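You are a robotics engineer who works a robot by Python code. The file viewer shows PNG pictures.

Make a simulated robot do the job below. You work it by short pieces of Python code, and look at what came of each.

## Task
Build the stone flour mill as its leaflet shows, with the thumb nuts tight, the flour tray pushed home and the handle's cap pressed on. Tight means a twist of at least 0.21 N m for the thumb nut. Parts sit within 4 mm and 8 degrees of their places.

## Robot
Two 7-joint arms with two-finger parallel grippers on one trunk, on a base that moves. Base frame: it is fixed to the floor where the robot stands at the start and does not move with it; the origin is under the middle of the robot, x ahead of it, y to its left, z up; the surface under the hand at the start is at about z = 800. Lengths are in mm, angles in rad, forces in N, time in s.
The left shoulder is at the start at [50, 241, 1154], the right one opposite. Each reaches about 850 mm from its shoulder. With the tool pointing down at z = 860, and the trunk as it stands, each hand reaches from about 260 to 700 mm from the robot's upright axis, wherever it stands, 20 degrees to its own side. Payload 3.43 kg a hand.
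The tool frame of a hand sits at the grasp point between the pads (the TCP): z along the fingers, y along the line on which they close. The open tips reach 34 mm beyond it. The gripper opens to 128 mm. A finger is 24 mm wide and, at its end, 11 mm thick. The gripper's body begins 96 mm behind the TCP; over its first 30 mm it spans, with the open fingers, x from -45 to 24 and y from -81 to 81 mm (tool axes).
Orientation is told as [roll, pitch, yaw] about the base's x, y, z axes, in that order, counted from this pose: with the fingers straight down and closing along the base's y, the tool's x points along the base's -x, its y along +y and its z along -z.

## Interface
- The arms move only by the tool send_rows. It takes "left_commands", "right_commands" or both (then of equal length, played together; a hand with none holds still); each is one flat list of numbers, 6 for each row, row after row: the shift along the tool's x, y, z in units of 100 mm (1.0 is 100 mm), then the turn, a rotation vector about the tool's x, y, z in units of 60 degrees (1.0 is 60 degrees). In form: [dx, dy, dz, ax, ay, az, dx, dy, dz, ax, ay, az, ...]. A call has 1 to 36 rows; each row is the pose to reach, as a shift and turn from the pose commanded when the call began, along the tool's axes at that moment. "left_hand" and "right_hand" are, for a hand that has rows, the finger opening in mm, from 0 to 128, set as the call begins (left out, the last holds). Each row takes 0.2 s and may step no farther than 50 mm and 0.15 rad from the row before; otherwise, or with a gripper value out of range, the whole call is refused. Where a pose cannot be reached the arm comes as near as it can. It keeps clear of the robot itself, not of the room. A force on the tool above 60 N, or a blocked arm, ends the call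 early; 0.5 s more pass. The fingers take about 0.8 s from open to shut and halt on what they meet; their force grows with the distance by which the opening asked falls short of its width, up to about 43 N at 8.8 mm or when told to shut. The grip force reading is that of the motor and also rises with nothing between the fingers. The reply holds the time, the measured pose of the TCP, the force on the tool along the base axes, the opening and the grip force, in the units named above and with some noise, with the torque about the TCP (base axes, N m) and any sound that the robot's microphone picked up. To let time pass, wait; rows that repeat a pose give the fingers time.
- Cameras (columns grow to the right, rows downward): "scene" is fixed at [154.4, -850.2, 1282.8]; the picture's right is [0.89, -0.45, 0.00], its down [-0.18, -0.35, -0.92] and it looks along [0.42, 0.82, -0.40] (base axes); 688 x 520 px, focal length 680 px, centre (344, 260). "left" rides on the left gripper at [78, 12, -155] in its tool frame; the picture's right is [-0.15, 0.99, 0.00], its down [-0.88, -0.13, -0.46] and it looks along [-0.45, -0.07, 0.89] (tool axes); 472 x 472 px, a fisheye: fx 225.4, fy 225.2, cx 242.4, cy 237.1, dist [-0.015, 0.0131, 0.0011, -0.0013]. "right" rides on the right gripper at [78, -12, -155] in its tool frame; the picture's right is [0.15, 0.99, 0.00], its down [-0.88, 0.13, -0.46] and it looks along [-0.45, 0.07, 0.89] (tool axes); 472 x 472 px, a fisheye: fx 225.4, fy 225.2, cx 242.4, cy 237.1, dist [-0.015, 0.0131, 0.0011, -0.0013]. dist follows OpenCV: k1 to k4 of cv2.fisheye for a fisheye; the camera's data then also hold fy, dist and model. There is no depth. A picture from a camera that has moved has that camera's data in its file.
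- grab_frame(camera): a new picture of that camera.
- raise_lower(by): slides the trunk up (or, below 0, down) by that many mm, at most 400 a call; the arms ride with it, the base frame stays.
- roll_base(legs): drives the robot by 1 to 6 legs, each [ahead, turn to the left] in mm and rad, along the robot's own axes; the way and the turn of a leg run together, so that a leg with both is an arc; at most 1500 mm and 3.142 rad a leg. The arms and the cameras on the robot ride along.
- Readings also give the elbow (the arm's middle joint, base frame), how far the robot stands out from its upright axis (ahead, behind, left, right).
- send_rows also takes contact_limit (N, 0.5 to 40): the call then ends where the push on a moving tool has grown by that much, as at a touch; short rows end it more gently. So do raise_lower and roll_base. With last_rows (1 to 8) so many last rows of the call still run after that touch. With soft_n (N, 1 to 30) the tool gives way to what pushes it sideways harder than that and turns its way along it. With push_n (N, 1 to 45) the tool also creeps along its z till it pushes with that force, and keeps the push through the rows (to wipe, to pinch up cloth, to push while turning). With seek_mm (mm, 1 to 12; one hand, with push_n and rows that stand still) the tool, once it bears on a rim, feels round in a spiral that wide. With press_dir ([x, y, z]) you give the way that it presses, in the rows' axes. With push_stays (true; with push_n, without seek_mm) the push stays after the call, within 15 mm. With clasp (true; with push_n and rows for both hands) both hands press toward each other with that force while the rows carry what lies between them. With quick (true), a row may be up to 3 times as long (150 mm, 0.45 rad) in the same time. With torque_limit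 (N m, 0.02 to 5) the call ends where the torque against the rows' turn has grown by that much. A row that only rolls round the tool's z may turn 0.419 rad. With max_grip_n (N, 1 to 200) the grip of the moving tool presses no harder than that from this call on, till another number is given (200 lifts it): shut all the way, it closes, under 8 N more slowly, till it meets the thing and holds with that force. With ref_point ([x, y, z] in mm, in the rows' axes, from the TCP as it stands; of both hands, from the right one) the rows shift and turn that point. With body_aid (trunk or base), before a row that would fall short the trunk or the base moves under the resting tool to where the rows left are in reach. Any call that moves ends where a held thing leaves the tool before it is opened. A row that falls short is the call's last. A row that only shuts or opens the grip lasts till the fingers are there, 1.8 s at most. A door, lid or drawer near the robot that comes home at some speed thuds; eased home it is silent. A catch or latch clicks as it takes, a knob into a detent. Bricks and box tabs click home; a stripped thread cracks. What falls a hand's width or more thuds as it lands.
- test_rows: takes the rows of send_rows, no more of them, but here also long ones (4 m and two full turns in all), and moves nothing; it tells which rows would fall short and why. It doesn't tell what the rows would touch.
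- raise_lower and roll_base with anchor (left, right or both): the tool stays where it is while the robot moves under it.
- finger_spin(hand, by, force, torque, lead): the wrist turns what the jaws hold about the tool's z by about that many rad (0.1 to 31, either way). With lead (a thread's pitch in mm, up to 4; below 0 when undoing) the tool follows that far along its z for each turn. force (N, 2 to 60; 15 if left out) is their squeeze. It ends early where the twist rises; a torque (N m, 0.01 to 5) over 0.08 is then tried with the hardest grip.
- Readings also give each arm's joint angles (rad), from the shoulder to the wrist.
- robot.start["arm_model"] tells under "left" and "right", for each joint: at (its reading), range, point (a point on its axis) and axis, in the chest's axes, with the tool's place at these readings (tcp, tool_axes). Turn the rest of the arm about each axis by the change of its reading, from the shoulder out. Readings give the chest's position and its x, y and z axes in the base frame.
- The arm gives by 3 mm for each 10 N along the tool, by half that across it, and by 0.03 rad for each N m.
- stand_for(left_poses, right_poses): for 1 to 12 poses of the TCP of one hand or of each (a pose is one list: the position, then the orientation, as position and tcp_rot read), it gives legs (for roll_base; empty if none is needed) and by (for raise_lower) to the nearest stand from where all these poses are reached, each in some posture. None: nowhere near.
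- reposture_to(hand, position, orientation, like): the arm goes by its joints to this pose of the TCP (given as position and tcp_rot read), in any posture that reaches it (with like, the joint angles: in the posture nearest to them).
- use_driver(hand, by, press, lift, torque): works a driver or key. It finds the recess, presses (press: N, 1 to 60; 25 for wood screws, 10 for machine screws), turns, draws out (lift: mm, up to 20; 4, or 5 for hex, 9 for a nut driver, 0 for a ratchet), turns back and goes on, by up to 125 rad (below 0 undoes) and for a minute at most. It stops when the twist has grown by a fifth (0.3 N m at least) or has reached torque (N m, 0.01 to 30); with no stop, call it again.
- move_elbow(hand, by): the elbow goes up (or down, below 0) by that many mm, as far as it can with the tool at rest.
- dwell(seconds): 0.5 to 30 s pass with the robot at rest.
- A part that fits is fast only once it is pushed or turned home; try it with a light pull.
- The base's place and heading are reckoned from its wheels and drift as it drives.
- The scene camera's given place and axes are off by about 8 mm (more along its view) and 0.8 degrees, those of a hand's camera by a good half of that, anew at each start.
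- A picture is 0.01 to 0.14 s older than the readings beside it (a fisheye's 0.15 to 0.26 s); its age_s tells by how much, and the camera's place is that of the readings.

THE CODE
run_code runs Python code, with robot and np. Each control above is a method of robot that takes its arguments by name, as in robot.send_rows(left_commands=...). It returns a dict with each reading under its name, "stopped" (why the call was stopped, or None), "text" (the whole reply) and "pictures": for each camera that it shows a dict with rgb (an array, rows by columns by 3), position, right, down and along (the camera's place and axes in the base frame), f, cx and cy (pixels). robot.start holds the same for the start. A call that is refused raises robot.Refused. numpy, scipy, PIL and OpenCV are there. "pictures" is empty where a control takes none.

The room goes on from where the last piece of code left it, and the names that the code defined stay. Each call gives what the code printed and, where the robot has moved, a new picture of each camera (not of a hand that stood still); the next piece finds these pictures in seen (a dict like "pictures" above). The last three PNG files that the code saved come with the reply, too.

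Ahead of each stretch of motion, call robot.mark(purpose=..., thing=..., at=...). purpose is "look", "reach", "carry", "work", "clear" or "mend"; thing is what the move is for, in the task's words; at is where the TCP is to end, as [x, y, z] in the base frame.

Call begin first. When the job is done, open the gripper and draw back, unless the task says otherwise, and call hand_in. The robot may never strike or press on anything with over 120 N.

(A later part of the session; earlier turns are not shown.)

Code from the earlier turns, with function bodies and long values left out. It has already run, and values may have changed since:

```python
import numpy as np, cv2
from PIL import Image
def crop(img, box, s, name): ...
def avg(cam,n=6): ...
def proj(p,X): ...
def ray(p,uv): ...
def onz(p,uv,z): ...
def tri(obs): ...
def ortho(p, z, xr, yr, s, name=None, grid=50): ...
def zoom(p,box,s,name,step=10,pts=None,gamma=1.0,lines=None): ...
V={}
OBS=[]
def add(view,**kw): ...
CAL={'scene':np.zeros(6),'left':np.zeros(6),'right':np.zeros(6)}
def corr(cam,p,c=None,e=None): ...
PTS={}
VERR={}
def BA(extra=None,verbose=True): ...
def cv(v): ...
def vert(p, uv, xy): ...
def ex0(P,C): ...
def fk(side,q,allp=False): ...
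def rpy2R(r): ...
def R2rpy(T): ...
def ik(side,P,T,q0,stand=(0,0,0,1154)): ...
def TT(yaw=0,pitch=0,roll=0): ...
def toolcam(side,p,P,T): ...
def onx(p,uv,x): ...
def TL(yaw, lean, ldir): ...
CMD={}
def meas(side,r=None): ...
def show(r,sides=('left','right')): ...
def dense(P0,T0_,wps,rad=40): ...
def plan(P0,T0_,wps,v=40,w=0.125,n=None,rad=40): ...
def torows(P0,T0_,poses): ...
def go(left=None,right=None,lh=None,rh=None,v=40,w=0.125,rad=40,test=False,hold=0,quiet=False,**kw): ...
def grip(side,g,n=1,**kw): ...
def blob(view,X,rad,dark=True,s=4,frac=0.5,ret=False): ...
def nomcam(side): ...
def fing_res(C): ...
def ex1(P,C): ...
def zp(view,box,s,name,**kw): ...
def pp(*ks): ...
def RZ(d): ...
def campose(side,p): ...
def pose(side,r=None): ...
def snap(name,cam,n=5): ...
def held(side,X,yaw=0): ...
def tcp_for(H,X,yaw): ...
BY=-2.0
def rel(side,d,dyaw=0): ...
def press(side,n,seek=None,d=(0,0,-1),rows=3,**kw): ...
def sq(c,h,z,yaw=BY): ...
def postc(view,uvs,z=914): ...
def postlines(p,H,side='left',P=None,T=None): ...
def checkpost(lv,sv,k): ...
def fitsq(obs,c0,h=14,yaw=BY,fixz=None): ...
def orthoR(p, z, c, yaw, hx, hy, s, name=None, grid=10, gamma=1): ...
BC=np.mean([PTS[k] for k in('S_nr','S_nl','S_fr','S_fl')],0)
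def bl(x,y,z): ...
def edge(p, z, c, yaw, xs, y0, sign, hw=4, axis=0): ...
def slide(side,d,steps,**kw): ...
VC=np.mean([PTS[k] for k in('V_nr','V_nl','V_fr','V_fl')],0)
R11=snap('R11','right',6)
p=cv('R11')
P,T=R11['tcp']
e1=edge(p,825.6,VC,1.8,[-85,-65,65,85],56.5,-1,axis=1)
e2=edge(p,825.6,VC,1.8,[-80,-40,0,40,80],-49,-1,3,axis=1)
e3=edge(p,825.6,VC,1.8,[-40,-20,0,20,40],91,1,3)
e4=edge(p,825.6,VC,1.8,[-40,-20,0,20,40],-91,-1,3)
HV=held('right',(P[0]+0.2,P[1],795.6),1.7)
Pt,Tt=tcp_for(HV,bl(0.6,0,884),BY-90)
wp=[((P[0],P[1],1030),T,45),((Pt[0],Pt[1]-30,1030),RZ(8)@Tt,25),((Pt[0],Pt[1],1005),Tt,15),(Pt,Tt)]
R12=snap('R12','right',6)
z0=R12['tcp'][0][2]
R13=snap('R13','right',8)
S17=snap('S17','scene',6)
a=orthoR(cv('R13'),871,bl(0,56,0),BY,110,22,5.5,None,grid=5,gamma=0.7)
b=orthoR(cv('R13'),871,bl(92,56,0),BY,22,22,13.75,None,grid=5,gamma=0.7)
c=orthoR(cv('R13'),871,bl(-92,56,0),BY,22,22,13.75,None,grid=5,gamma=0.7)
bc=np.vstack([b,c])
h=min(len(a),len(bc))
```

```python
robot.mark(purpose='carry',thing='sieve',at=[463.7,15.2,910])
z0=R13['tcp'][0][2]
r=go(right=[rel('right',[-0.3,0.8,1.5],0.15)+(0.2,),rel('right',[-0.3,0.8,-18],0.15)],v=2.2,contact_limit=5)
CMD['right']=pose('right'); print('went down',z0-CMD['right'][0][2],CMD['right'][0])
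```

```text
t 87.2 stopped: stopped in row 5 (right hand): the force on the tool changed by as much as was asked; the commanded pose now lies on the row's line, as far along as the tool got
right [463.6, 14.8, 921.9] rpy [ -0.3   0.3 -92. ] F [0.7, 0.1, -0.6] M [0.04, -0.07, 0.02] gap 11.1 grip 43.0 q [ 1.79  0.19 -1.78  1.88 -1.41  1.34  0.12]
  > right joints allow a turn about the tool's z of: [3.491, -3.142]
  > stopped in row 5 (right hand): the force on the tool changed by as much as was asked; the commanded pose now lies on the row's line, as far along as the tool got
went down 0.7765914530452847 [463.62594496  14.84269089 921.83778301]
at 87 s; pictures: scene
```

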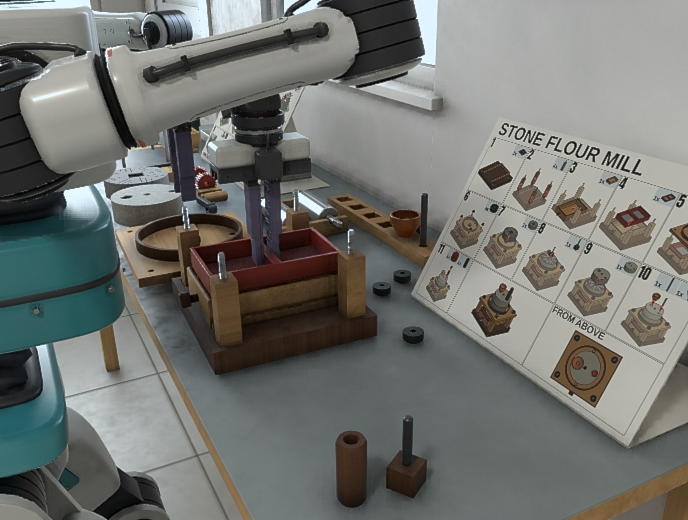

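```python
robot.mark(purpose='carry',thing='sieve',at=[462.6,14.8,910])
z0=CMD['right'][0][2]
r=go(right=[rel('right',[-1.0,0,1.5])+(0.2,),rel('right',[-1.0,0,-18])],v=2.0,contact_limit=5)
CMD['right']=pose('right'); print('went down',z0-CMD['right'][0][2],CMD['right'][0])
```

```text
t 88.8 stopped: stopped in row 5 (right hand): the force on the tool changed by as much as was asked; the commanded pose now lies on the row's line, as far along as the tool got
right [462.7, 15.7, 922.3] rpy [ -0.2   0.2 -92.1] F [-0.8, 0.0, 1.4] M [0.1, -0.14, 0.04] gap 11.1 grip 43.2 q [ 1.79  0.18 -1.78  1.89 -1.41  1.34  0.12]
  > right joints allow a turn about the tool's z of: [3.491, -3.142]
  > stopped in row 5 (right hand): the force on the tool changed by as much as was asked; the commanded pose now lies on the row's line, as far along as the tool got
went down -0.5327607893476625 [462.70299196  15.15338351 922.3705438 ]
at 89 s; pictures: scene
```

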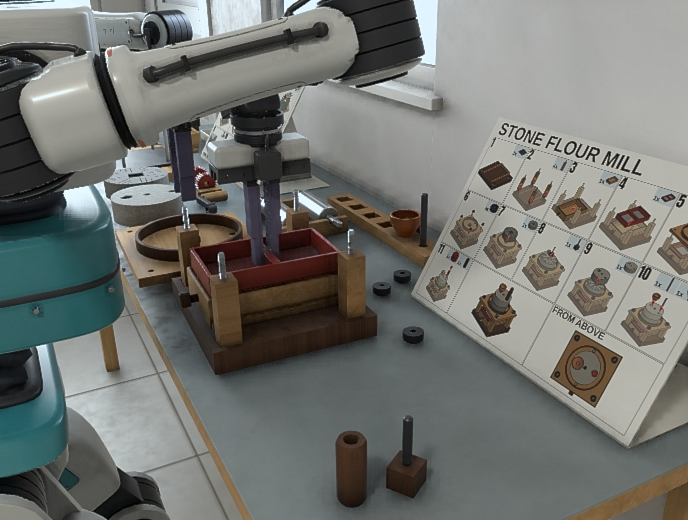

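```python
R14=snap('R14','right',10); S18=snap('S18','scene',10); p=cv('R14'); print(R14['tcp'][0], RZ(-BY)@(p['position']-BC))
zs=R14['tcp'][0][2]-845.25+825.6
print('zs',zs)
print('sieve far',edge(p,zs,BC,BY,[-40,-20,0,20,40],95,-1,3,axis=1),'near',edge(p,zs,BC,BY,[-40,-20,0,20,40],-95,-1,3,axis=1))
print('sieve far in',edge(p,zs,BC,BY,[-40,-20,0,20,40],90,1,3,axis=1),'near in',edge(p,zs,BC,BY,[-40,-20,0,20,40],-91,-1,3,axis=1))
print('sieve left in',edge(p,zs,BC,BY,[-80,-40,40,80],50,1,3))
a=zoom(R14,(130,115,185,170),11,None,gamma=0.7,step=5); b=zoom(R14,(315,140,370,195),11,None,gamma=0.7,step=5)
c=zoom(S18,(180,255,235,310),11,None,gamma=0.6,step=5); d=zoom(S18,(300,235,355,290),11,None,gamma=0.6,step=5)
Image.fromarray(np.vstack([np.hstack([a,b]),np.hstack([c,d])])).save('a.png')
L13=snap('L13','left',6); zoom(L13,(0,150,180,330),7,'b.png',gamma=0.7);
```

```text
[462.70299196  15.15338351 922.3705438 ] [-10.19487832  74.98820756 242.72533994]
zs 902.7205437995929
sieve far [92.46 92.41 92.54 96.06 96.9 ] near [-92.54 -92.46 -92.55 -92.53 -96.51]
sieve far in [90.33 90.47 90.55 90.93 91.14] near in [-92.35 -92.16 -92.26 -92.16 -91.97]
sieve left in [50.67 50.57 50.06 50.04]
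at 89 s; pictures: a.png, b.png
```

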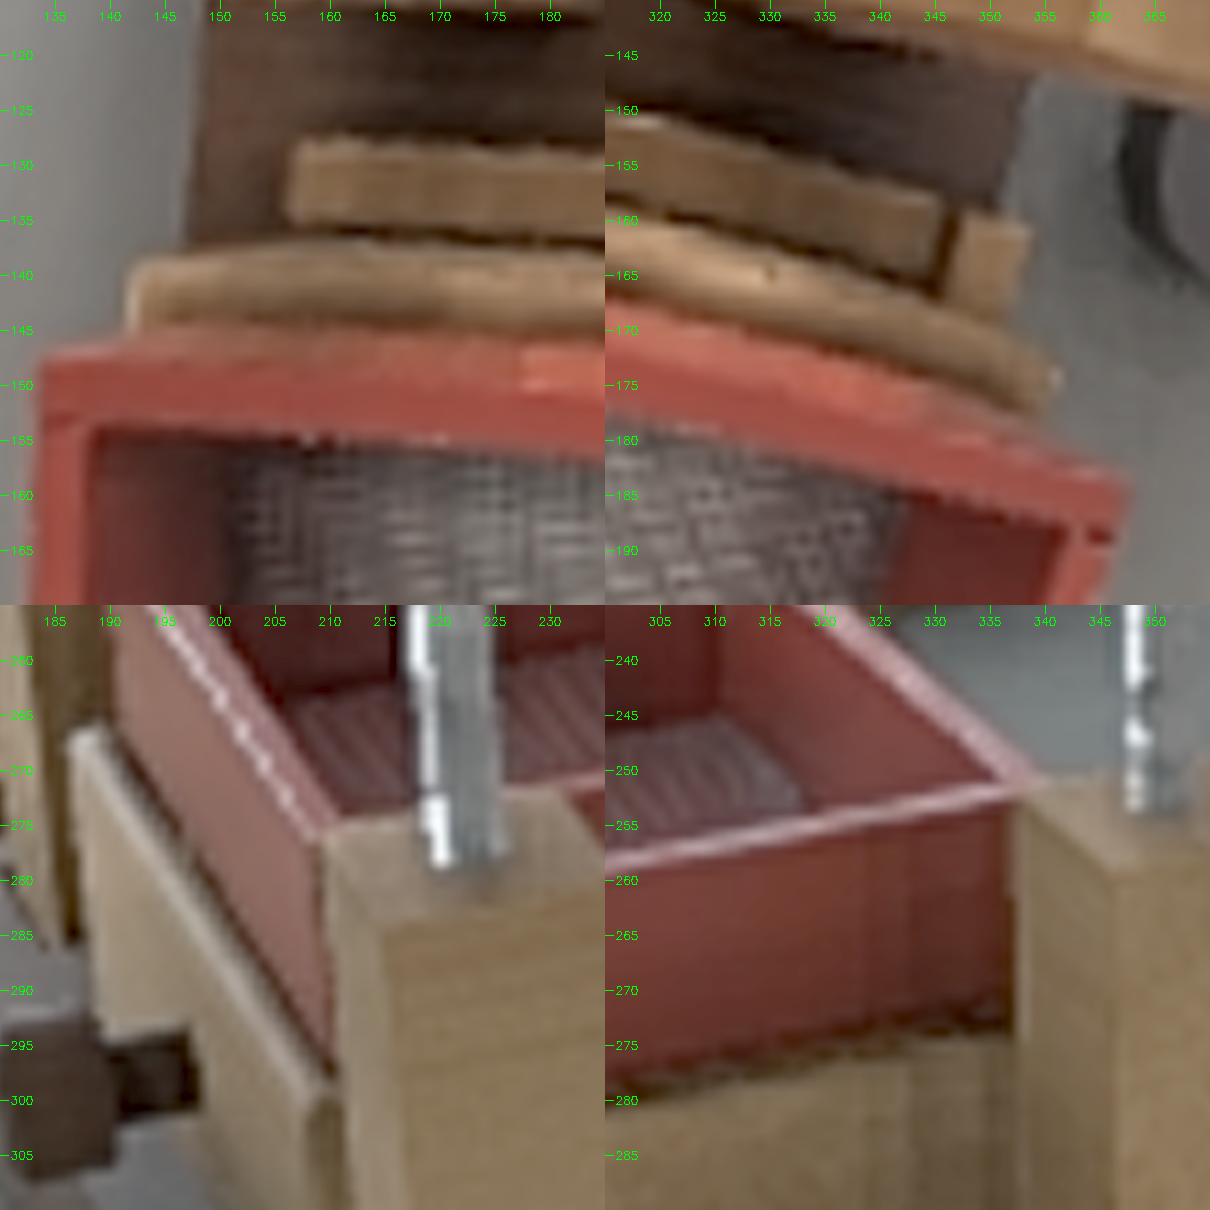

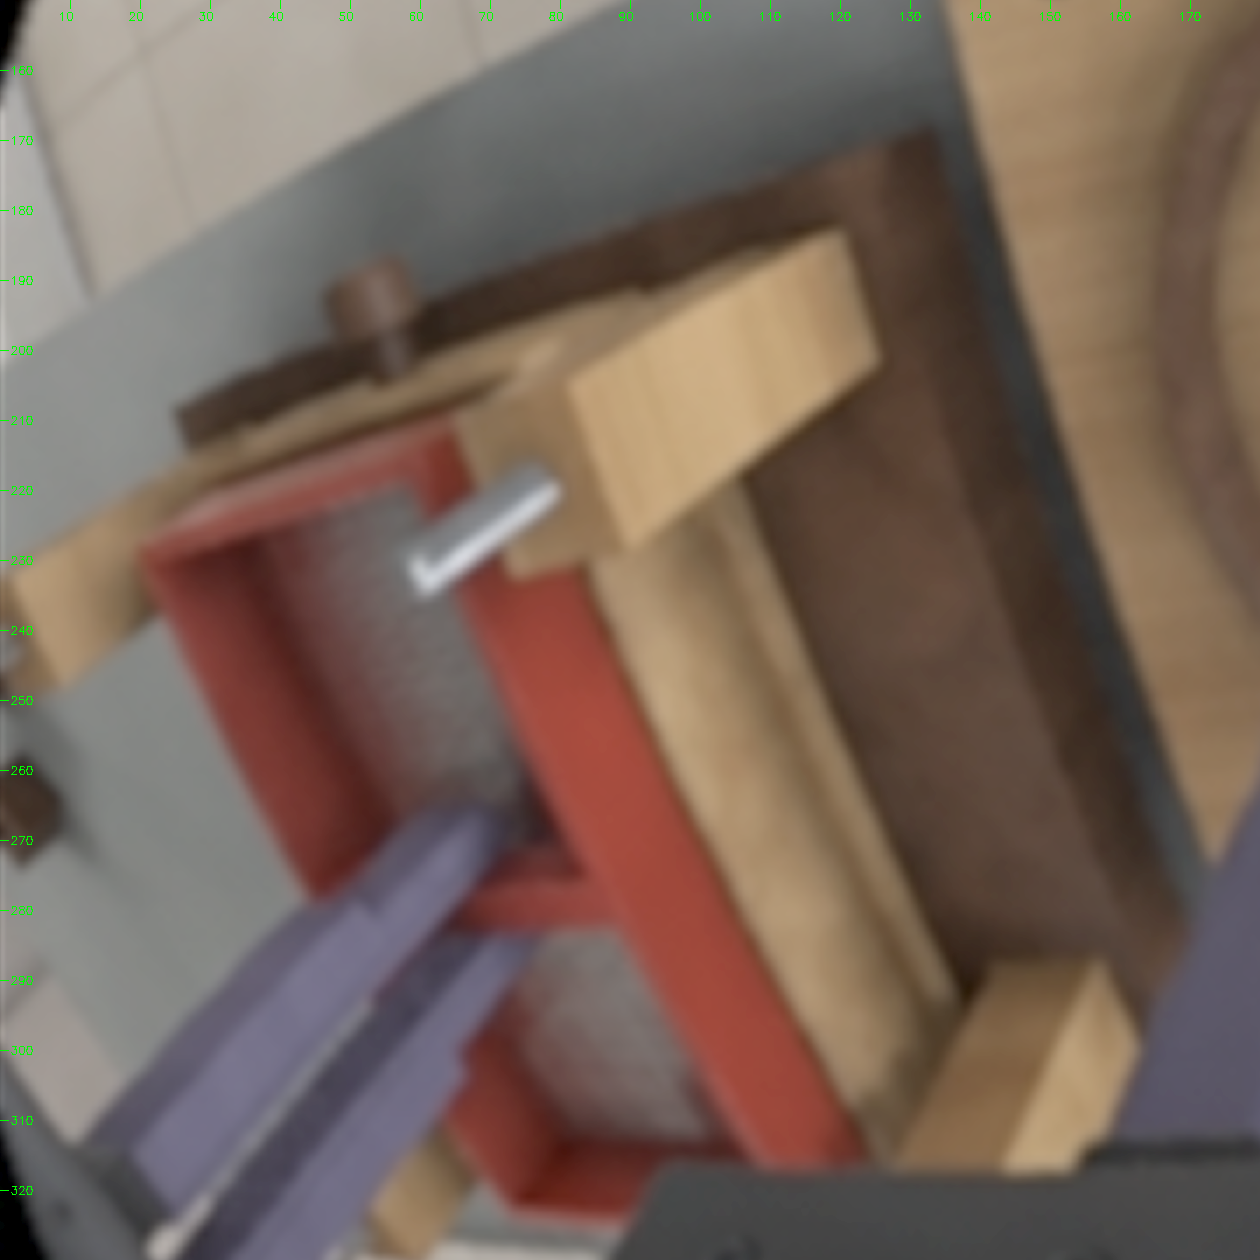

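```python
loc=lambda X: np.round(RZ(-BY)@(np.array(X)-[BC[0],BC[1],0]),2)
for z in(872,873,874): print(z,'tray',loc(onz(p,(141.6,141),z)),loc(onz(p,(356.2,174.5),z)))
print('tray ends',edge(p,873,BC,BY,[58.5],-102,1,3,axis=1),edge(p,873,BC,BY,[58.5],102,-1,3,axis=1))
print('sieve',loc(onz(p,(133.2,149),zs)),loc(onz(p,(362.8,184.5),zs)))
s=cv('S18')
print('scene: sieve near-left top',loc(onz(s,(190.3,249),zs)),' tray near-left top',loc(onz(s,(186.3,266.7),873)), 'sieve bottom nl',loc(onz(s,(191,264.5),873.5)))
a=orthoR(p,873,bl(100,56,0),BY,16,16,20,None,grid=2,gamma=0.8); b=orthoR(p,873,bl(-100,56,0),BY,16,16,20,None,grid=2,gamma=0.8)
c=orthoR(p,zs,bl(92,50,0),BY,16,16,20,None,grid=2,gamma=0.8); d=orthoR(p,zs,bl(-92,50,0),BY,16,16,20,None,grid=2,gamma=0.8)
Image.fromarray(np.vstack([np.hstack([a,c]),np.hstack([b,d])])).save('a.png')
```

```text
872 tray [-103.37   58.59  872.  ] [104.24  58.55 872.  ]
873 tray [-102.91   58.67  873.  ] [103.68  58.63 873.  ]
874 tray [-102.45   58.75  874.  ] [103.11  58.71 874.  ]
tray ends [-102.98] [104.11]
sieve [-96.53  54.29 902.72] [ 95.95  54.27 902.72]
scene: sieve near-left top [-94.12  52.63 902.72]  tray near-left top [-100.98   61.27  873.  ] sieve bottom nl [-93.14  65.06 873.5 ]
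at 89 s; pictures: a.png
```

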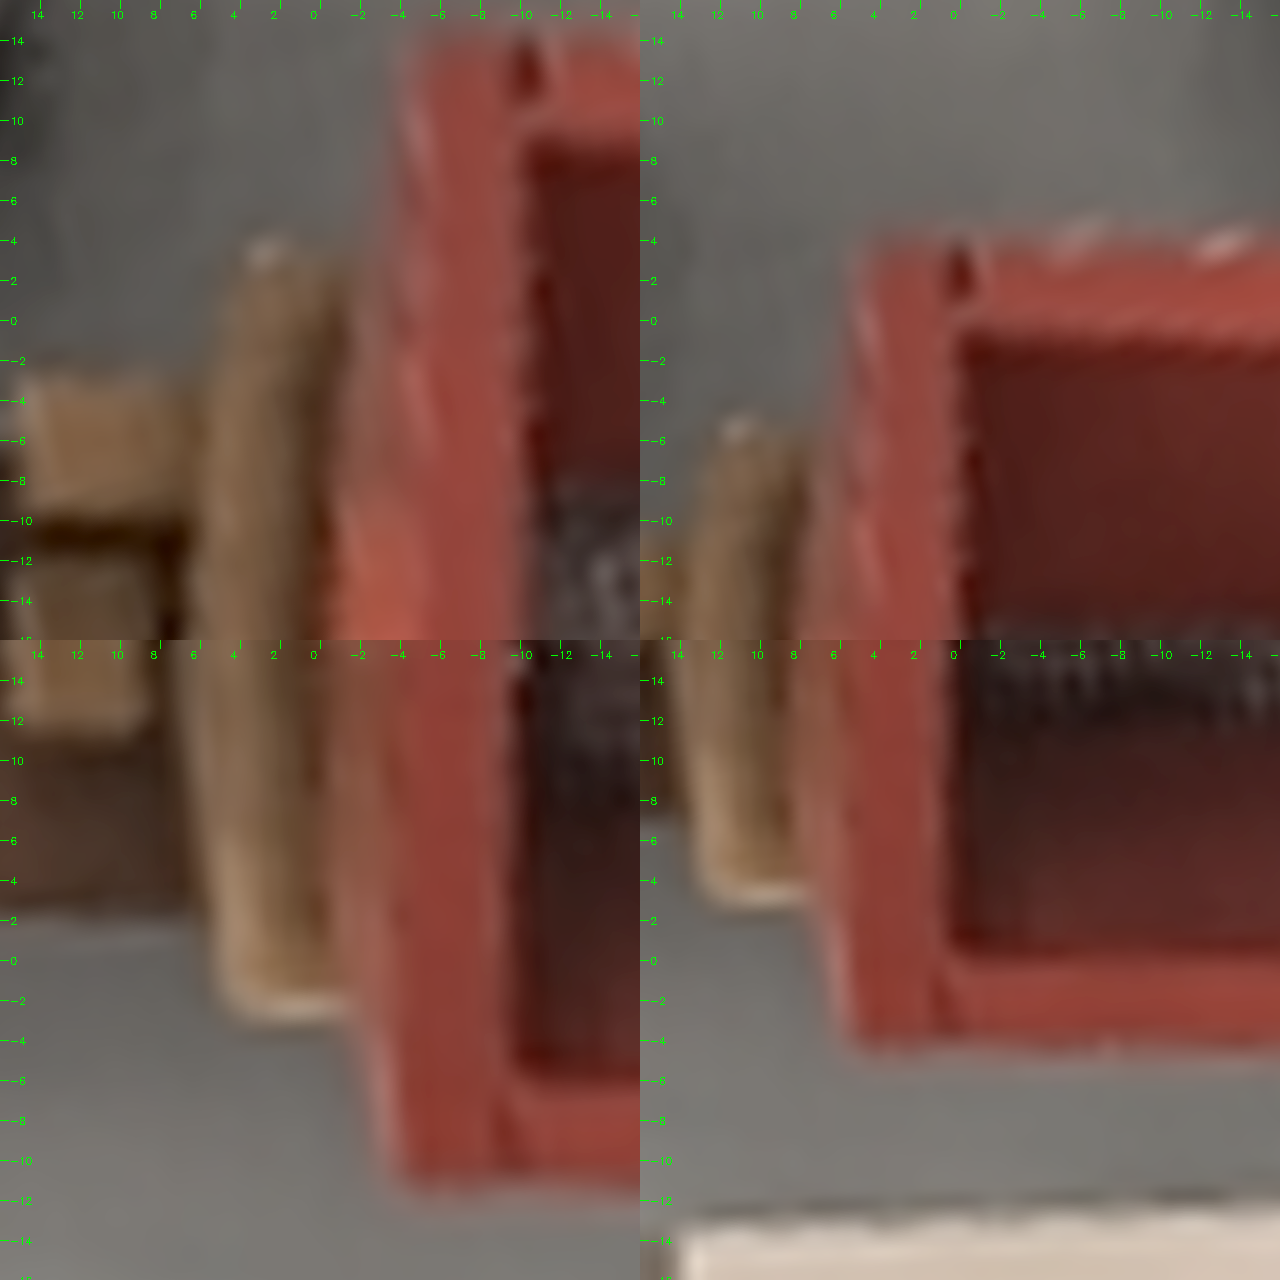

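```python
robot.mark(purpose='carry',thing='sieve',at=[463.3,13.3,910])
z0=CMD['right'][0][2]
r=go(right=[rel('right',[0.6,-1.9,1.5],0.1)+(0.2,),rel('right',[0.6,-1.9,-18],0.1)],v=2.0,contact_limit=5)
CMD['right']=pose('right'); print('went down',z0-CMD['right'][0][2],CMD['right'][0])
```

```text
t 91.5 stopped: stopped in row 11 (right hand): the force on the tool changed by as much as was asked; the commanded pose now lies on the row's line, as far along as the tool got
right [463.0, 12.2, 909.0] rpy [ -0.1   0.1 -92. ] F [0.8, 0.3, 0.8] M [-0.1, -0.12, -0.01] gap 11.1 grip 42.6 q [ 1.77  0.19 -1.8   1.89 -1.44  1.33  0.13]
  > right joints allow a turn about the tool's z of: [3.316, -3.142]
  > stopped in row 11 (right hand): the force on the tool changed by as much as was asked; the commanded pose now lies on the row's line, as far along as the tool got
went down 12.022615851458 [463.27853119  12.12508774 910.34792795]
at 92 s; pictures: scene, right
```

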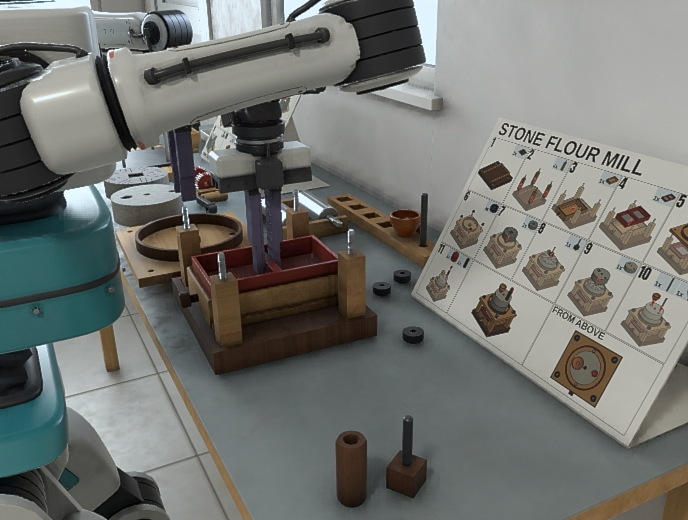

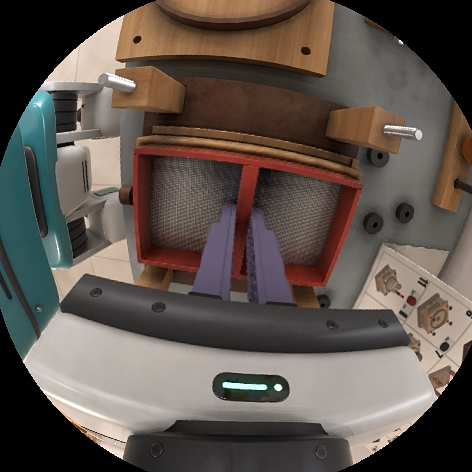

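```python
R15=snap('R15','right',8)
for v in['L2','R2','L3','L4','L6','L7','L8','L9','L10','L11','L12','R3','R4','R6','R10','R12']: V[v][1]['sig']=[1.0,1.0,3.5,.0012,.0012,.0012]
for v in['R1','L1']: V[v][1]['sig']=[1.2,.7,.7,.0012,.0012,.0012]
def autoobs(v,ks,tol=4,verbose=True):
    out=[]
    for k in ks:
        rad,dn={'N':(9,7.3),'D':(11,8.7),'F':(11,11.5),'R':(13,11)}[k[0]]
        if k=='Rf': rad,dn=18,20
        u=proj(cv(v),PTS[k])
        if not(np.hypot(u[0]-242,u[1]-237)<243 and 6<u[0]<465 and 6<u[1]<300): continue
        uv,X,d=blob(v,PTS[k],rad,ret=True); e=X-PTS[k]
        ok=np.linalg.norm(e)<tol and abs(d-dn)<dn*0.18
        if ok: add(v,**{k:uv})
        out.append(f"{k}{'' if ok else '(x)'} {e[0]:.1f},{e[1]:.1f} d{d:.1f}")
    if verbose: print(v,' | '.join(out))
ALLK=['N1','N2','N3','N4','D_nr','D_fr','D_nl','D_fl','F_n','F_f','Rc','Rh','Rf']
for v in['L5','L13','R5','R7','R8','R9','R11','R13','R14','R15','R12','R6','L12']: autoobs(v,ALLK)
```

```text
L5 N1(x) 4.2,3.8 d7.7 | N2(x) 4.7,2.2 d7.0 | N3(x) 5.5,2.3 d7.6 | N4 3.5,-0.7 d7.3 | D_fr(x) 2.2,6.3 d8.6
L13 D_nr -1.0,-0.1 d9.0 | D_fr(x) -0.3,-3.2 d11.1 | D_nl -0.4,1.1 d8.7 | D_fl 1.8,1.1 d8.3 | F_n -1.5,0.1 d12.7 | F_f(x) 12.5,1.0 d10.3 | Rc 0.6,2.2 d11.2 | Rh 1.2,2.3 d12.8 | Rf 0.5,2.3 d21.1
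R5 N4(x) 1.4,0.9 d8.7
R7 D_nr 0.6,1.5 d9.9 | D_fr 1.3,0.8 d9.7 | D_fl(x) -9.9,-5.1 d8.6 | F_f(x) 3.8,1.7 d13.0
R8 D_nr -0.7,2.3 d9.9 | D_fr 0.3,1.4 d9.7 | D_fl(x) -8.9,-4.9 d7.8 | F_f(x) 2.9,3.0 d13.2
R9 D_nr -0.2,1.4 d9.8 | D_fr 0.5,0.7 d9.7 | F_f 3.4,1.7 d13.4
R11 
R13 N1 0.4,-0.4 d8.6 | N2 0.4,-0.6 d8.0 | N3 0.9,-0.3 d7.8 | D_nr -1.2,-0.3 d9.8 | D_fr -0.5,-0.4 d9.8
R14 N1 0.2,-0.1 d8.5 | N2 -0.0,-0.4 d8.1 | N3 0.4,-0.1 d7.8 | D_nr -1.3,-0.2 d9.8 | D_fr -0.4,-0.3 d9.9
R15 N1 0.2,-0.6 d8.3 | N2 0.2,-0.9 d7.6 | N3 0.4,-0.6 d7.7 | D_nr -1.0,-0.9 d9.7 | D_fr -0.4,-0.9 d9.9
R12 N1 -2.2,0.1 d8.2 | N2 -2.8,1.6 d7.8 | N3 -3.3,1.4 d7.7 | N4(x) -2.4,4.5 d7.4 | D_nr 2.2,-2.3 d9.4 | D_fr -1.0,-1.9 d9.6
R6 D_nr 0.2,1.7 d9.8 | D_fr 0.4,0.8 d9.3 | D_fl(x) -10.9,-5.4 d8.5 | F_f(x) 3.4,2.4 d12.8
L12 D_nr -2.7,0.8 d9.0 | D_fr(x) 4.1,-7.6 d9.4 | D_nl -2.3,0.4 d8.8 | D_fl -1.2,0.5 d8.5 | F_n -3.4,0.5 d12.4 | F_f(x) 6.5,1.0 d9.6 | Rc -1.6,0.4 d11.1 | Rh -1.7,0.6 d12.3 | Rf -1.4,0.5 d21.2
at 92 s; pictures: none, as the robot has not moved
```

```python
autoobs('L5',['N1','N2','N3','N4','D_fr'],tol=9)
OBS[:]=[o for o in OBS if not(o[1]=='F_f' and o[0]=='R9')]
autoobs('R5',['N4']); uv=blob('R5',PTS['N4'],9); add('R5',N4=uv)
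for k in('a_nr','a_nl'): OBS[:]=[o for o in OBS if o[1]!=k]; PTS.pop(k,None)
BA(ex1)
for k,e in VERR.items(): print(k,np.round(e[:3],1),np.round(np.degrees(e[3:]),2))
print(np.round(fing_res(CAL),1),fing_res.d)
```

```text
L5 N1 4.2,3.8 d7.7 | N2 4.7,2.2 d7.0 | N3 5.5,2.3 d7.6 | N4 3.5,-0.7 d7.3 | D_fr 2.2,6.3 d8.6
R5 N4(x) 1.4,0.9 d8.7
cost 119.57646528411172 767
scene [ 0.5  2.9 20.8] [ 0.35 -0.34  0.66] sd [1.3 1.5 1.4] [0.07 0.07 0.07]
left [-0.3 -2.5 -0.9] [ 0.37 -0.    0.25] sd [0.4 0.7 0.9] [0.08 0.08 0.06]
right [1.2 1.  1. ] [-0.11 -0.03 -0.33] sd [0.4 0.6 1. ] [0.08 0.06 0.07]
B_fl [581.8 134.8 835.8] [0.7 0.8 1.2]
B_fr [ 573.3 -113.8  835.6] [0.5 0.5 1.2]
B_nl [353.1 144.1 835.8] [0.5 0.7 1.2]
B_nr [ 344.7 -105.6  835.7] [0.5 0.5 1.2]
Bc [409.3 691.  856.9] [1.2 3.3 2. ]
CAP [846.4 197.  814. ] [5.2 2.8 5.4]
D_fl [511.9 386.3 835. ] [0.6 0.6 1.2]
D_fr [506.8 186.9 834.9] [0.4 0.4 1.1]
D_nl [336.6 390.8 835. ] [0.5 0.6 1.2]
D_nr [331.2 191.3 835. ] [0.4 0.4 1.1]
F_f [501.1 287.5 835. ] [0.7 0.7 1.2]
F_n [343.3 290.8 835. ] [0.5 0.5 1.2]
G [ 397.7 -374.7  870.9] [0.6 0.6 1.2]
K1 [ 433.5 -379.1  827.3] [0.6 0.7 1.2]
K2 [ 450.1 -403.4  827.8] [0.7 0.7 1.3]
K3 [ 474.3 -388.8  827.5] [0.6 0.7 1.2]
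K4 [ 457.7 -364.7  827.3] [0.7 0.8 1.3]
N1 [624.3  93.8 816.2] [0.4 0.4 1.1]
N2 [647.2   2.6 816.5] [0.4 0.4 1.1]
N3 [699.8  27.  816.4] [0.5 0.4 1.1]
N4 [ 611.9 -145.5  816.4] [0.4 0.4 1.1]
P1fr [798.5 208.4 917.1] [0.9 0.6 1.2]
P1nr [771.7 208.7 916.9] [0.8 0.6 1.2]
P2fr [798.9 269.4 917.1] [0.9 0.6 1.2]
P2nl [771.  296.4 917.2] [0.8 0.6 1.2]
P2nr [771.7 268.9 917. ] [0.8 0.6 1.2]
P3fr [798.3 329.5 917. ] [0.9 0.7 1.2]
P3nl [771.3 356.9 917.1] [0.9 0.8 1.2]
P3nr [771.2 328.7 917. ] [0.8 0.7 1.2]
P4fr [798.4 389.1 917.1] [1.1 1.1 1.2]
P4nl [770.3 416.1 917.1] [1.  1.1 1.2]
P4nr [770.4 388.3 917. ] [0.9 0.9 1.2]
Q1 [784.1 222.5 949.7] [1.  0.7 1.2]
Q2 [785.1 283.  949.9] [1.1 0.8 1.3]
Q3 [784.9 343.2 949.8] [1.2 1.2 1.3]
Q4 [784.4 403.5 949.8] [1.3 1.6 1.3]
Rc [397.2 516.5 861.7] [0.7 1.1 1.4]
Rf [357.5 518.9 861.6] [0.7 1.1 1.4]
Rh [446.9 513.3 861.7] [0.7 1.  1.4]
SP [ 454.1 -383.6  881. ] [0.6 0.6 1.2]
S_fl [553.8 111.9 835.9] [0.6 0.6 1.2]
S_fr [547.1 -88.7 835.7] [0.6 0.6 1.2]
S_nl [378.7 118.5 835.6] [0.5 0.7 1.2]
S_nr [371.8 -82.3 835.6] [0.5 0.5 1.2]
T_fl [ 661.8 -269.1  841.7] [0.7 0.6 1.2]
T_fr [ 662.2 -472.3  841.7] [0.8 0.8 1.3]
T_nl [ 538.4 -268.6  841.8] [0.6 0.8 1.2]
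T_nr [ 538.7 -470.7  842.3] [0.7 0.8 1.3]
V_fl [ 496.7 -132.   830.2] [0.5 0.5 1.2]
V_fr [ 502.4 -323.6  830.2] [0.6 0.6 1.2]
V_nl [ 387.  -136.   830.2] [0.5 0.6 1.2]
V_nr [ 393.3 -326.7  830.6] [0.6 0.6 1.2]
n_fl [386.9 -68.9 835.7] [0.6 0.7 1.2]
n_nl [357.5 -67.2 835.8] [0.6 0.8 1.2]
s_nl [533.9 -73.7 835.8] [0.5 0.5 1.2]
L6 {'P3fr': [-0.7, 0.3]}
R2 {'T_nl': [0.1, 0.8], 'T_fr': [0.1, 0.7]}
S0 {'F_f': [1.7, -0.4], 'S_fl': [0.8, 0.8], 'T_nr': [-0.1, 0.7]}
L7 {'V_fl': [0.8, -0.3], 'T_nl': [-0.2, -0.8], 'T_fl': [1.7, 0.5]}
R0 {'F_f': [-0.3, 0.9], 'V_nl': [-0.7, 0.9], 'K1': [-0.6, -0.5], 'K4': [-0.7, 0.2]}
L2 {'P3nl': [-0.2, 1.1], 'P3fr': [0.5, -0.5], 'P4nl': [-0.6, 0.5], 'P4fr': [1.0, -0.4]}
L0 [-1.1  1.3  0.2] [0.01 0.01 0.13]
R0 [-0.3 -0.5  0.4] [-0.01  0.01 -0.01]
L1 [-1.7  0.4  0.7] [ 0.04  0.03 -0.03]
R1 [-1.2  0.3 -0.2] [0.01 0.   0.01]
L2 [-2.  -0.1  0.7] [-0.01  0.05 -0.03]
R2 [0.3 0.5 0.4] [ 0.03 -0.02  0.03]
L3 [-0.3  0.2  1.5] [ 0.05 -0.   -0.04]
L4 [0.5 0.6 3.8] [ 0.   -0.03  0.02]
L6 [ 1.4 -0.2 -0.6] [ 0.01 -0.   -0.02]
L7 [ 0.6 -1.1  5.5] [-0.04 -0.02 -0.01]
L8 [0.1 0.7 2.8] [ 0.01 -0.    0.01]
L9 [-0.1  0.5  5.7] [ 0.02  0.01 -0.03]
L11 [-0.5 -0.   4.2] [0.   0.   0.05]
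L12 [ 1.8 -0.8  1.8] [-0.02 -0.02  0.02]
L13 [ 0.  -0.6 -0.2] [-0.05  0.    0.02]
L5 [ 0.1 -0.  -0.7] [-0.02  0.01  0.  ]
R12 [-0.4 -0.3  5.4] [-0.    0.02 -0.03]
R13 [ 0.1  0.1 -0. ] [ 0.01 -0.01 -0.01]
R14 [ 0.2 -0.   0.1] [-0.01 -0.02 -0.  ]
R15 [0.1 0.3 0.3] [ 0.02 -0.01 -0.01]
R5 [-0.4 -0.2 -0.3] [-0.01  0.02  0.  ]
R6 [-0.1 -0.4  0.2] [-0.01 -0.01  0.01]
R7 [-0.4  0.  -0.1] [-0.    0.02  0.02]
R8 [ 0.4 -0.1 -0.3] [-0.02 -0.02 -0.02]
R9 [0.1 0.1 0. ] [ 0.01 -0.01 -0.  ]
[-0.5 -0.3  0.2  1.1 -0.  -1.9 -0.2 -0.1  0.5  0.5 -0.1  1.2 -0.3 -0.4
 -0.2  0.1  0.8  0.1] [0.84658151 0.18304001]
at 92 s; pictures: none, as the robot has not moved
```

```python
BC=np.mean([PTS[k] for k in('S_nr','S_nl','S_fr','S_fl')],0); DC=np.mean([PTS[k] for k in('D_nr','D_nl','D_fr','D_fl')],0); print(BC,DC)
robot.mark(purpose='clear',thing='sieve',at=[463,12,1000])
r=grip('right',40)
CMD['right']=pose('right'); CMD['left']=pose('left'); P,T=CMD['right']
Rw=[((P[0],P[1],1015),T,35),((612,-145.5,1030),TT(-2))]
Lw=[((DC[0],DC[1],871.2),TT(-1.5))]
go(left=Lw,right=Rw,test=True)
robot.mark(purpose='reach',thing='deck',at=[DC[0],DC[1],871])
go(left=Lw,right=Rw,hold=2)
L14=snap('L14','left',8); R16=snap('R16','right',8); S19=snap('S19','scene',8); print(L14['tcp'][0],R16['tcp'][0])
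autoobs('L14',ALLK); autoobs('R16',ALLK)
zp('R16',(150,0,472,300),4,'a.png',gamma=0.8); zoom(S19,(165,185,385,330),6,'b.png',gamma=0.8); zp('L14',(90,60,390,320),4,'c.png',gamma=0.8);
```

```text
[462.88209307  14.88055112 835.71288229] [421.63890622 288.81548973 834.94672326]
t 92.3 stopped: None
right [463.0, 12.2, 909.1] rpy [ -0.1   0.1 -92. ] F [0.3, -0.1, 0.8] M [-0.03, 0.02, 0.02] gap 40.0 grip 0.1 q [ 1.77  0.19 -1.8   1.89 -1.44  1.33  0.13]
  > right joints allow a turn about the tool's z of: [3.316, -3.142]
17 rows; every row is in reach
left err [-0.  -0.3  0.8] [ 0.23 -0.01 -0.16]
right err [ 1.1  0.7 -0.9] [0.   0.06 0.22]
t 96.2 stopped: None
left [421.6, 288.5, 872.0] rpy [ 0.2  0.  -1.7] F [0.1, -0.1, -0.1] M [0.02, 0.03, -0.02] gap 44.3 grip 0.0 q [ 1.64  1.33 -1.85  2.39 -1.72  1.41 -2.1 ]
right [613.1, -144.8, 1029.1] rpy [ 0.   0.1 -1.8] F [0.2, 0.0, 0.3] M [-0.02, 0.02, 0.02] gap 40.0 grip 0.1 q [ 1.79  0.54 -1.54  1.53 -1.39  1.72 -2.1 ]
  > left joints allow a turn about the tool's z of: [0.873, -5.061]
  > right joints allow a turn about the tool's z of: [5.236, -0.873]
[421.77455878 288.23127966 870.88138544] [ 612.88265273 -144.420913   1029.36731775]
L14 D_nr 0.0,0.6 d9.2 | D_nl -0.0,0.4 d8.8 | D_fl -0.1,0.2 d8.3 | F_n -0.3,0.7 d12.9 | F_f(x) 2.9,2.3 d8.8 | Rc 0.1,0.0 d11.2 | Rh 0.0,0.2 d12.1 | Rf 0.2,0.2 d21.0
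R16 N1 0.6,-1.5 d7.9 | N2 0.6,-1.5 d7.4 | N3 0.3,-1.8 d7.7 | N4(x) -1.3,-1.2 d5.4 | D_fr 1.7,-1.1 d9.3 | F_f 0.6,-1.1 d11.9
at 96 s; pictures: scene, right, left, a.png, b.png, c.png
```

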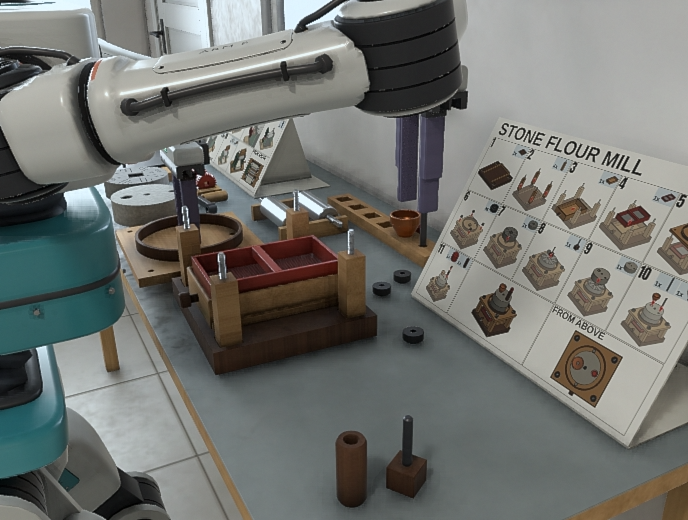

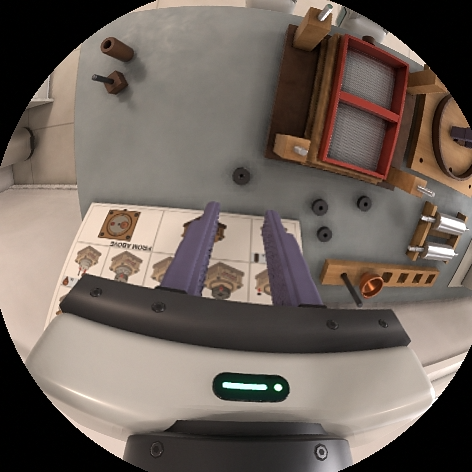

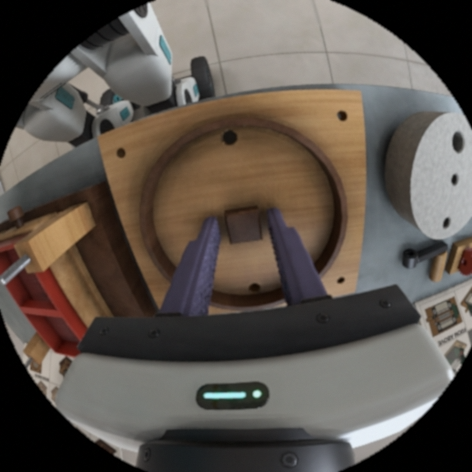

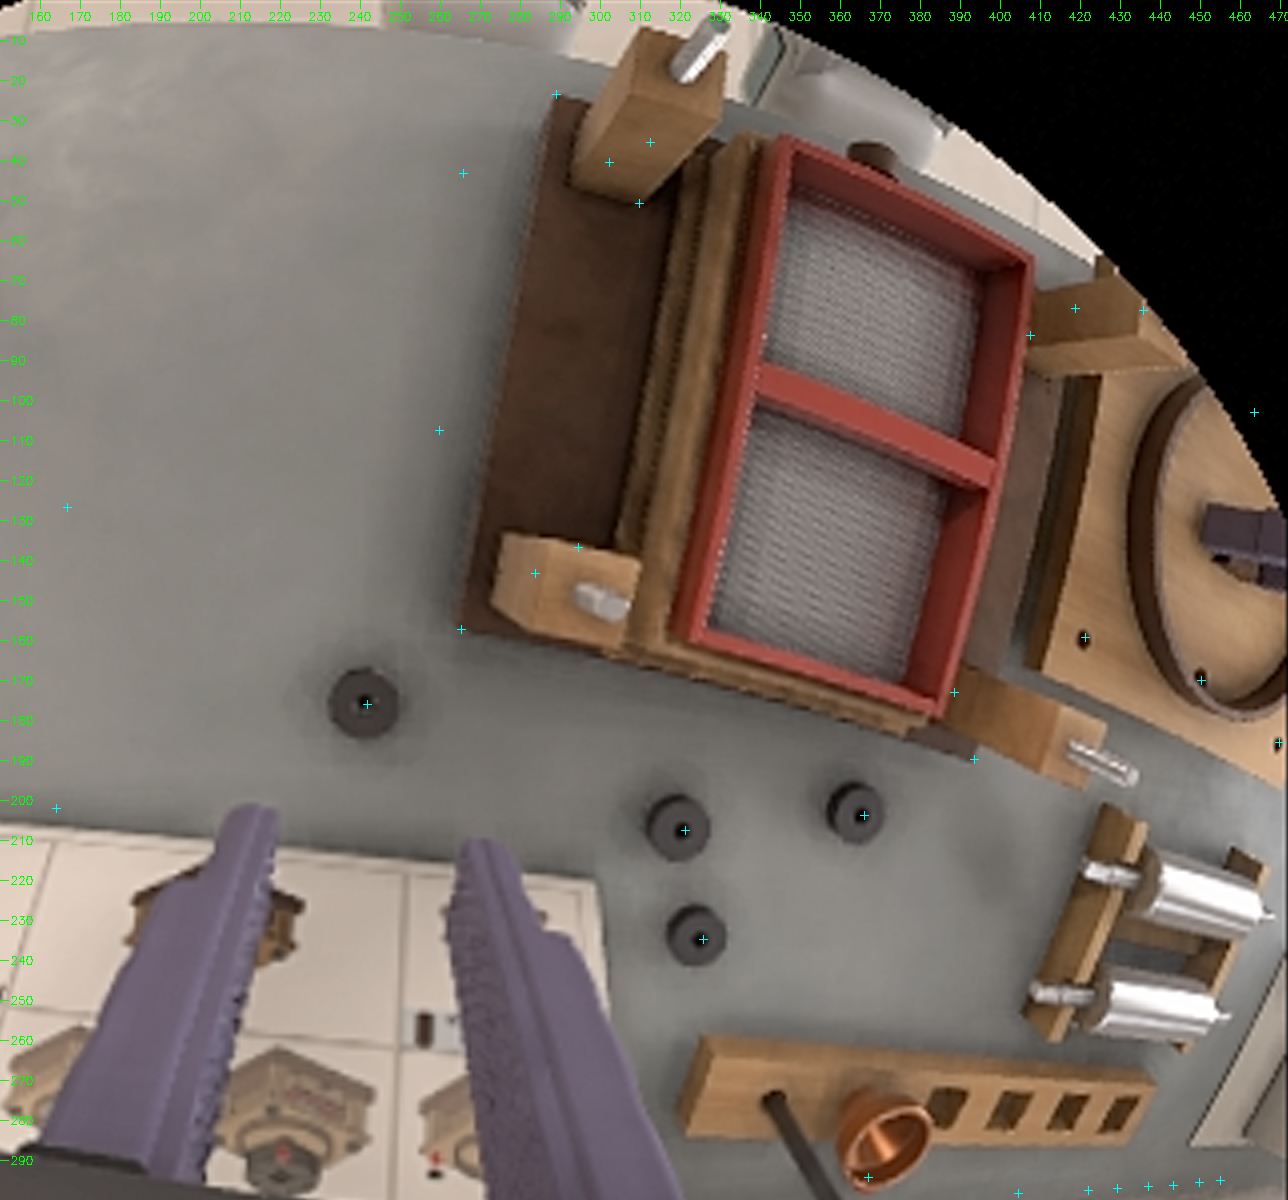

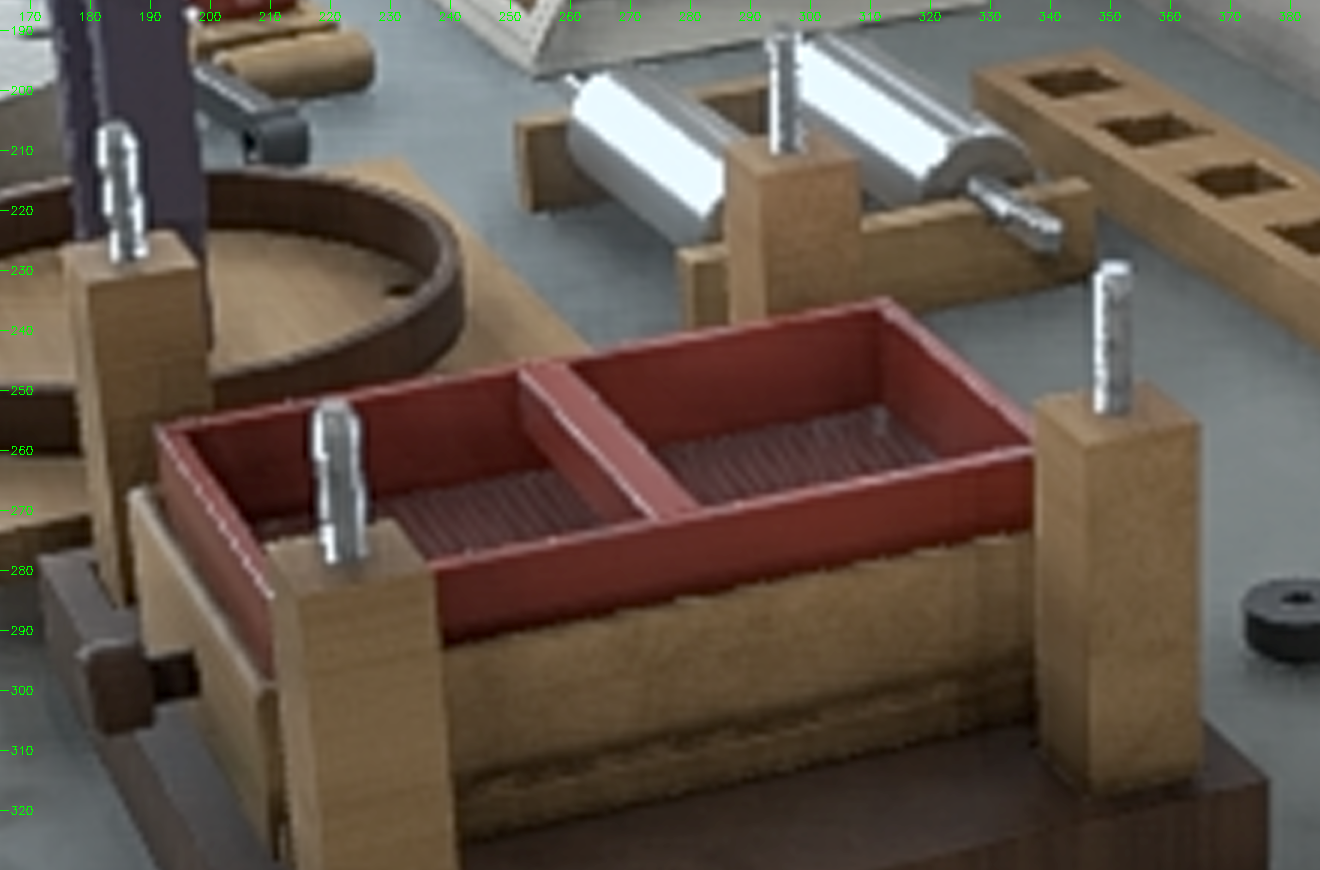

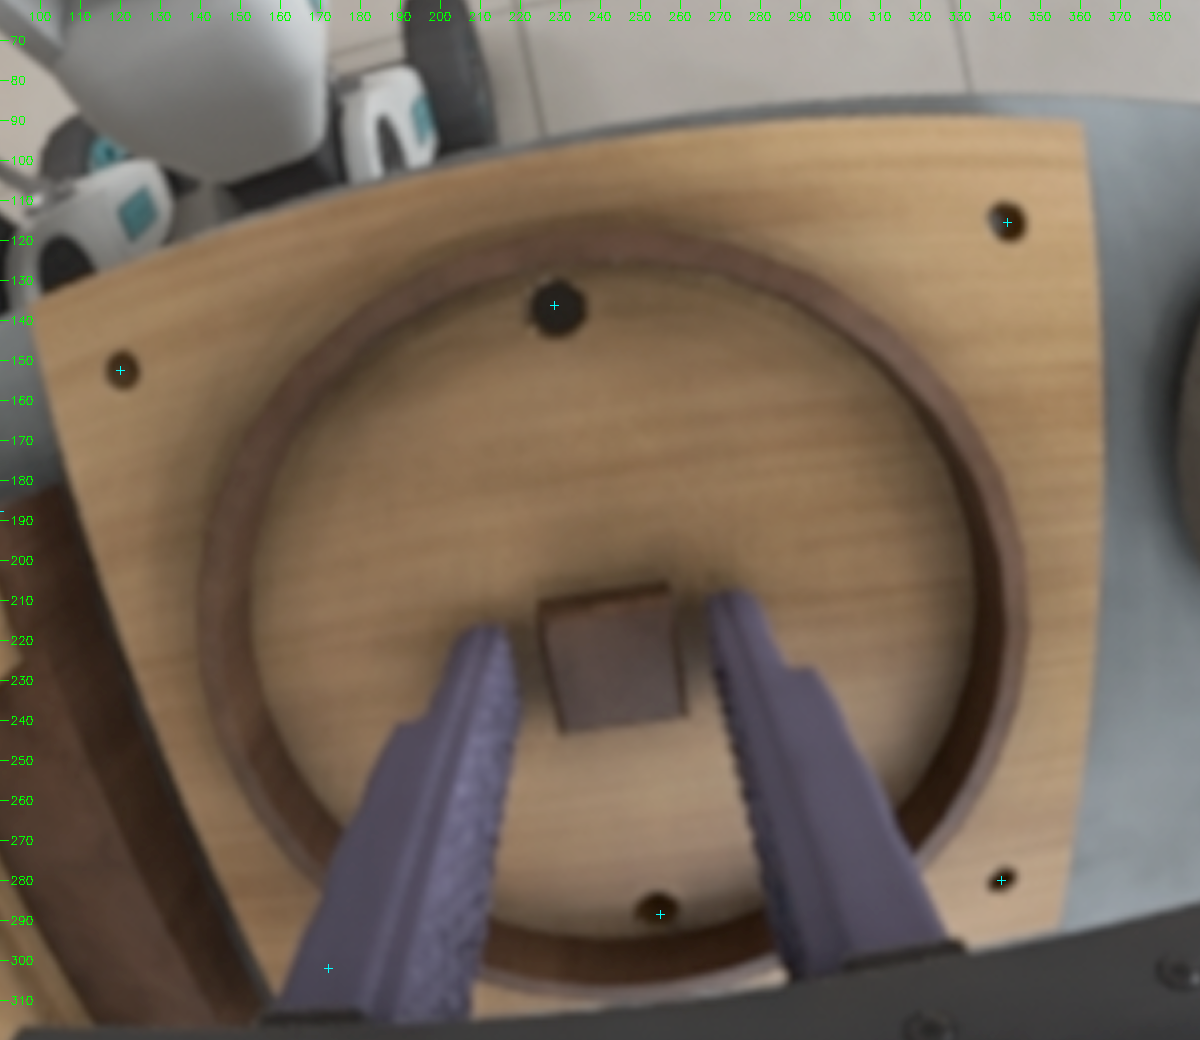

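```python
STUD={k:np.array([PTS['S_'+k][0],PTS['S_'+k][1],957.]) for k in('nr','fr','nl','fl')}
ims=[]
for v,k in[('S19','nr'),('S19','fr'),('S19','nl'),('S19','fl'),('R16','fr'),('R16','fl'),('R9','nr'),('R8','nr'),('R15','nl'),('R15','fl'),('L13','nl'),('R14','nl')]:
    p=cv(v); u=proj(p,STUD[k]); c=u.astype(int)
    circ=STUD[k]+4*np.array([[np.cos(a),np.sin(a),0] for a in np.linspace(0,2*np.pi,24)])
    ims.append(zoom(p,(c[0]-15,c[1]-15,c[0]+15,c[1]+15),11,None,step=5,lines=[proj(p,circ),proj(p,[STUD[k],STUD[k]-[0,0,34]])]))
Image.fromarray(np.vstack([np.hstack(ims[i:i+4]) for i in(0,4,8)])).save('a.png')
robot.mark(purpose='reach',thing='deck',at=[DC[0],DC[1],871])
r=grip('left',0)
```

```text
t 97.0 stopped: None
left [421.6, 288.7, 872.1] rpy [ 0.2  0.  -1.7] F [-0.3, 1.1, 0.3] M [0.02, -0.03, 0.02] gap 29.3 grip 42.7 q [ 1.64  1.33 -1.85  2.39 -1.72  1.41 -2.1 ]
  > left joints allow a turn about the tool's z of: [0.873, -5.061]
at 97 s; pictures: scene, left, a.png
```

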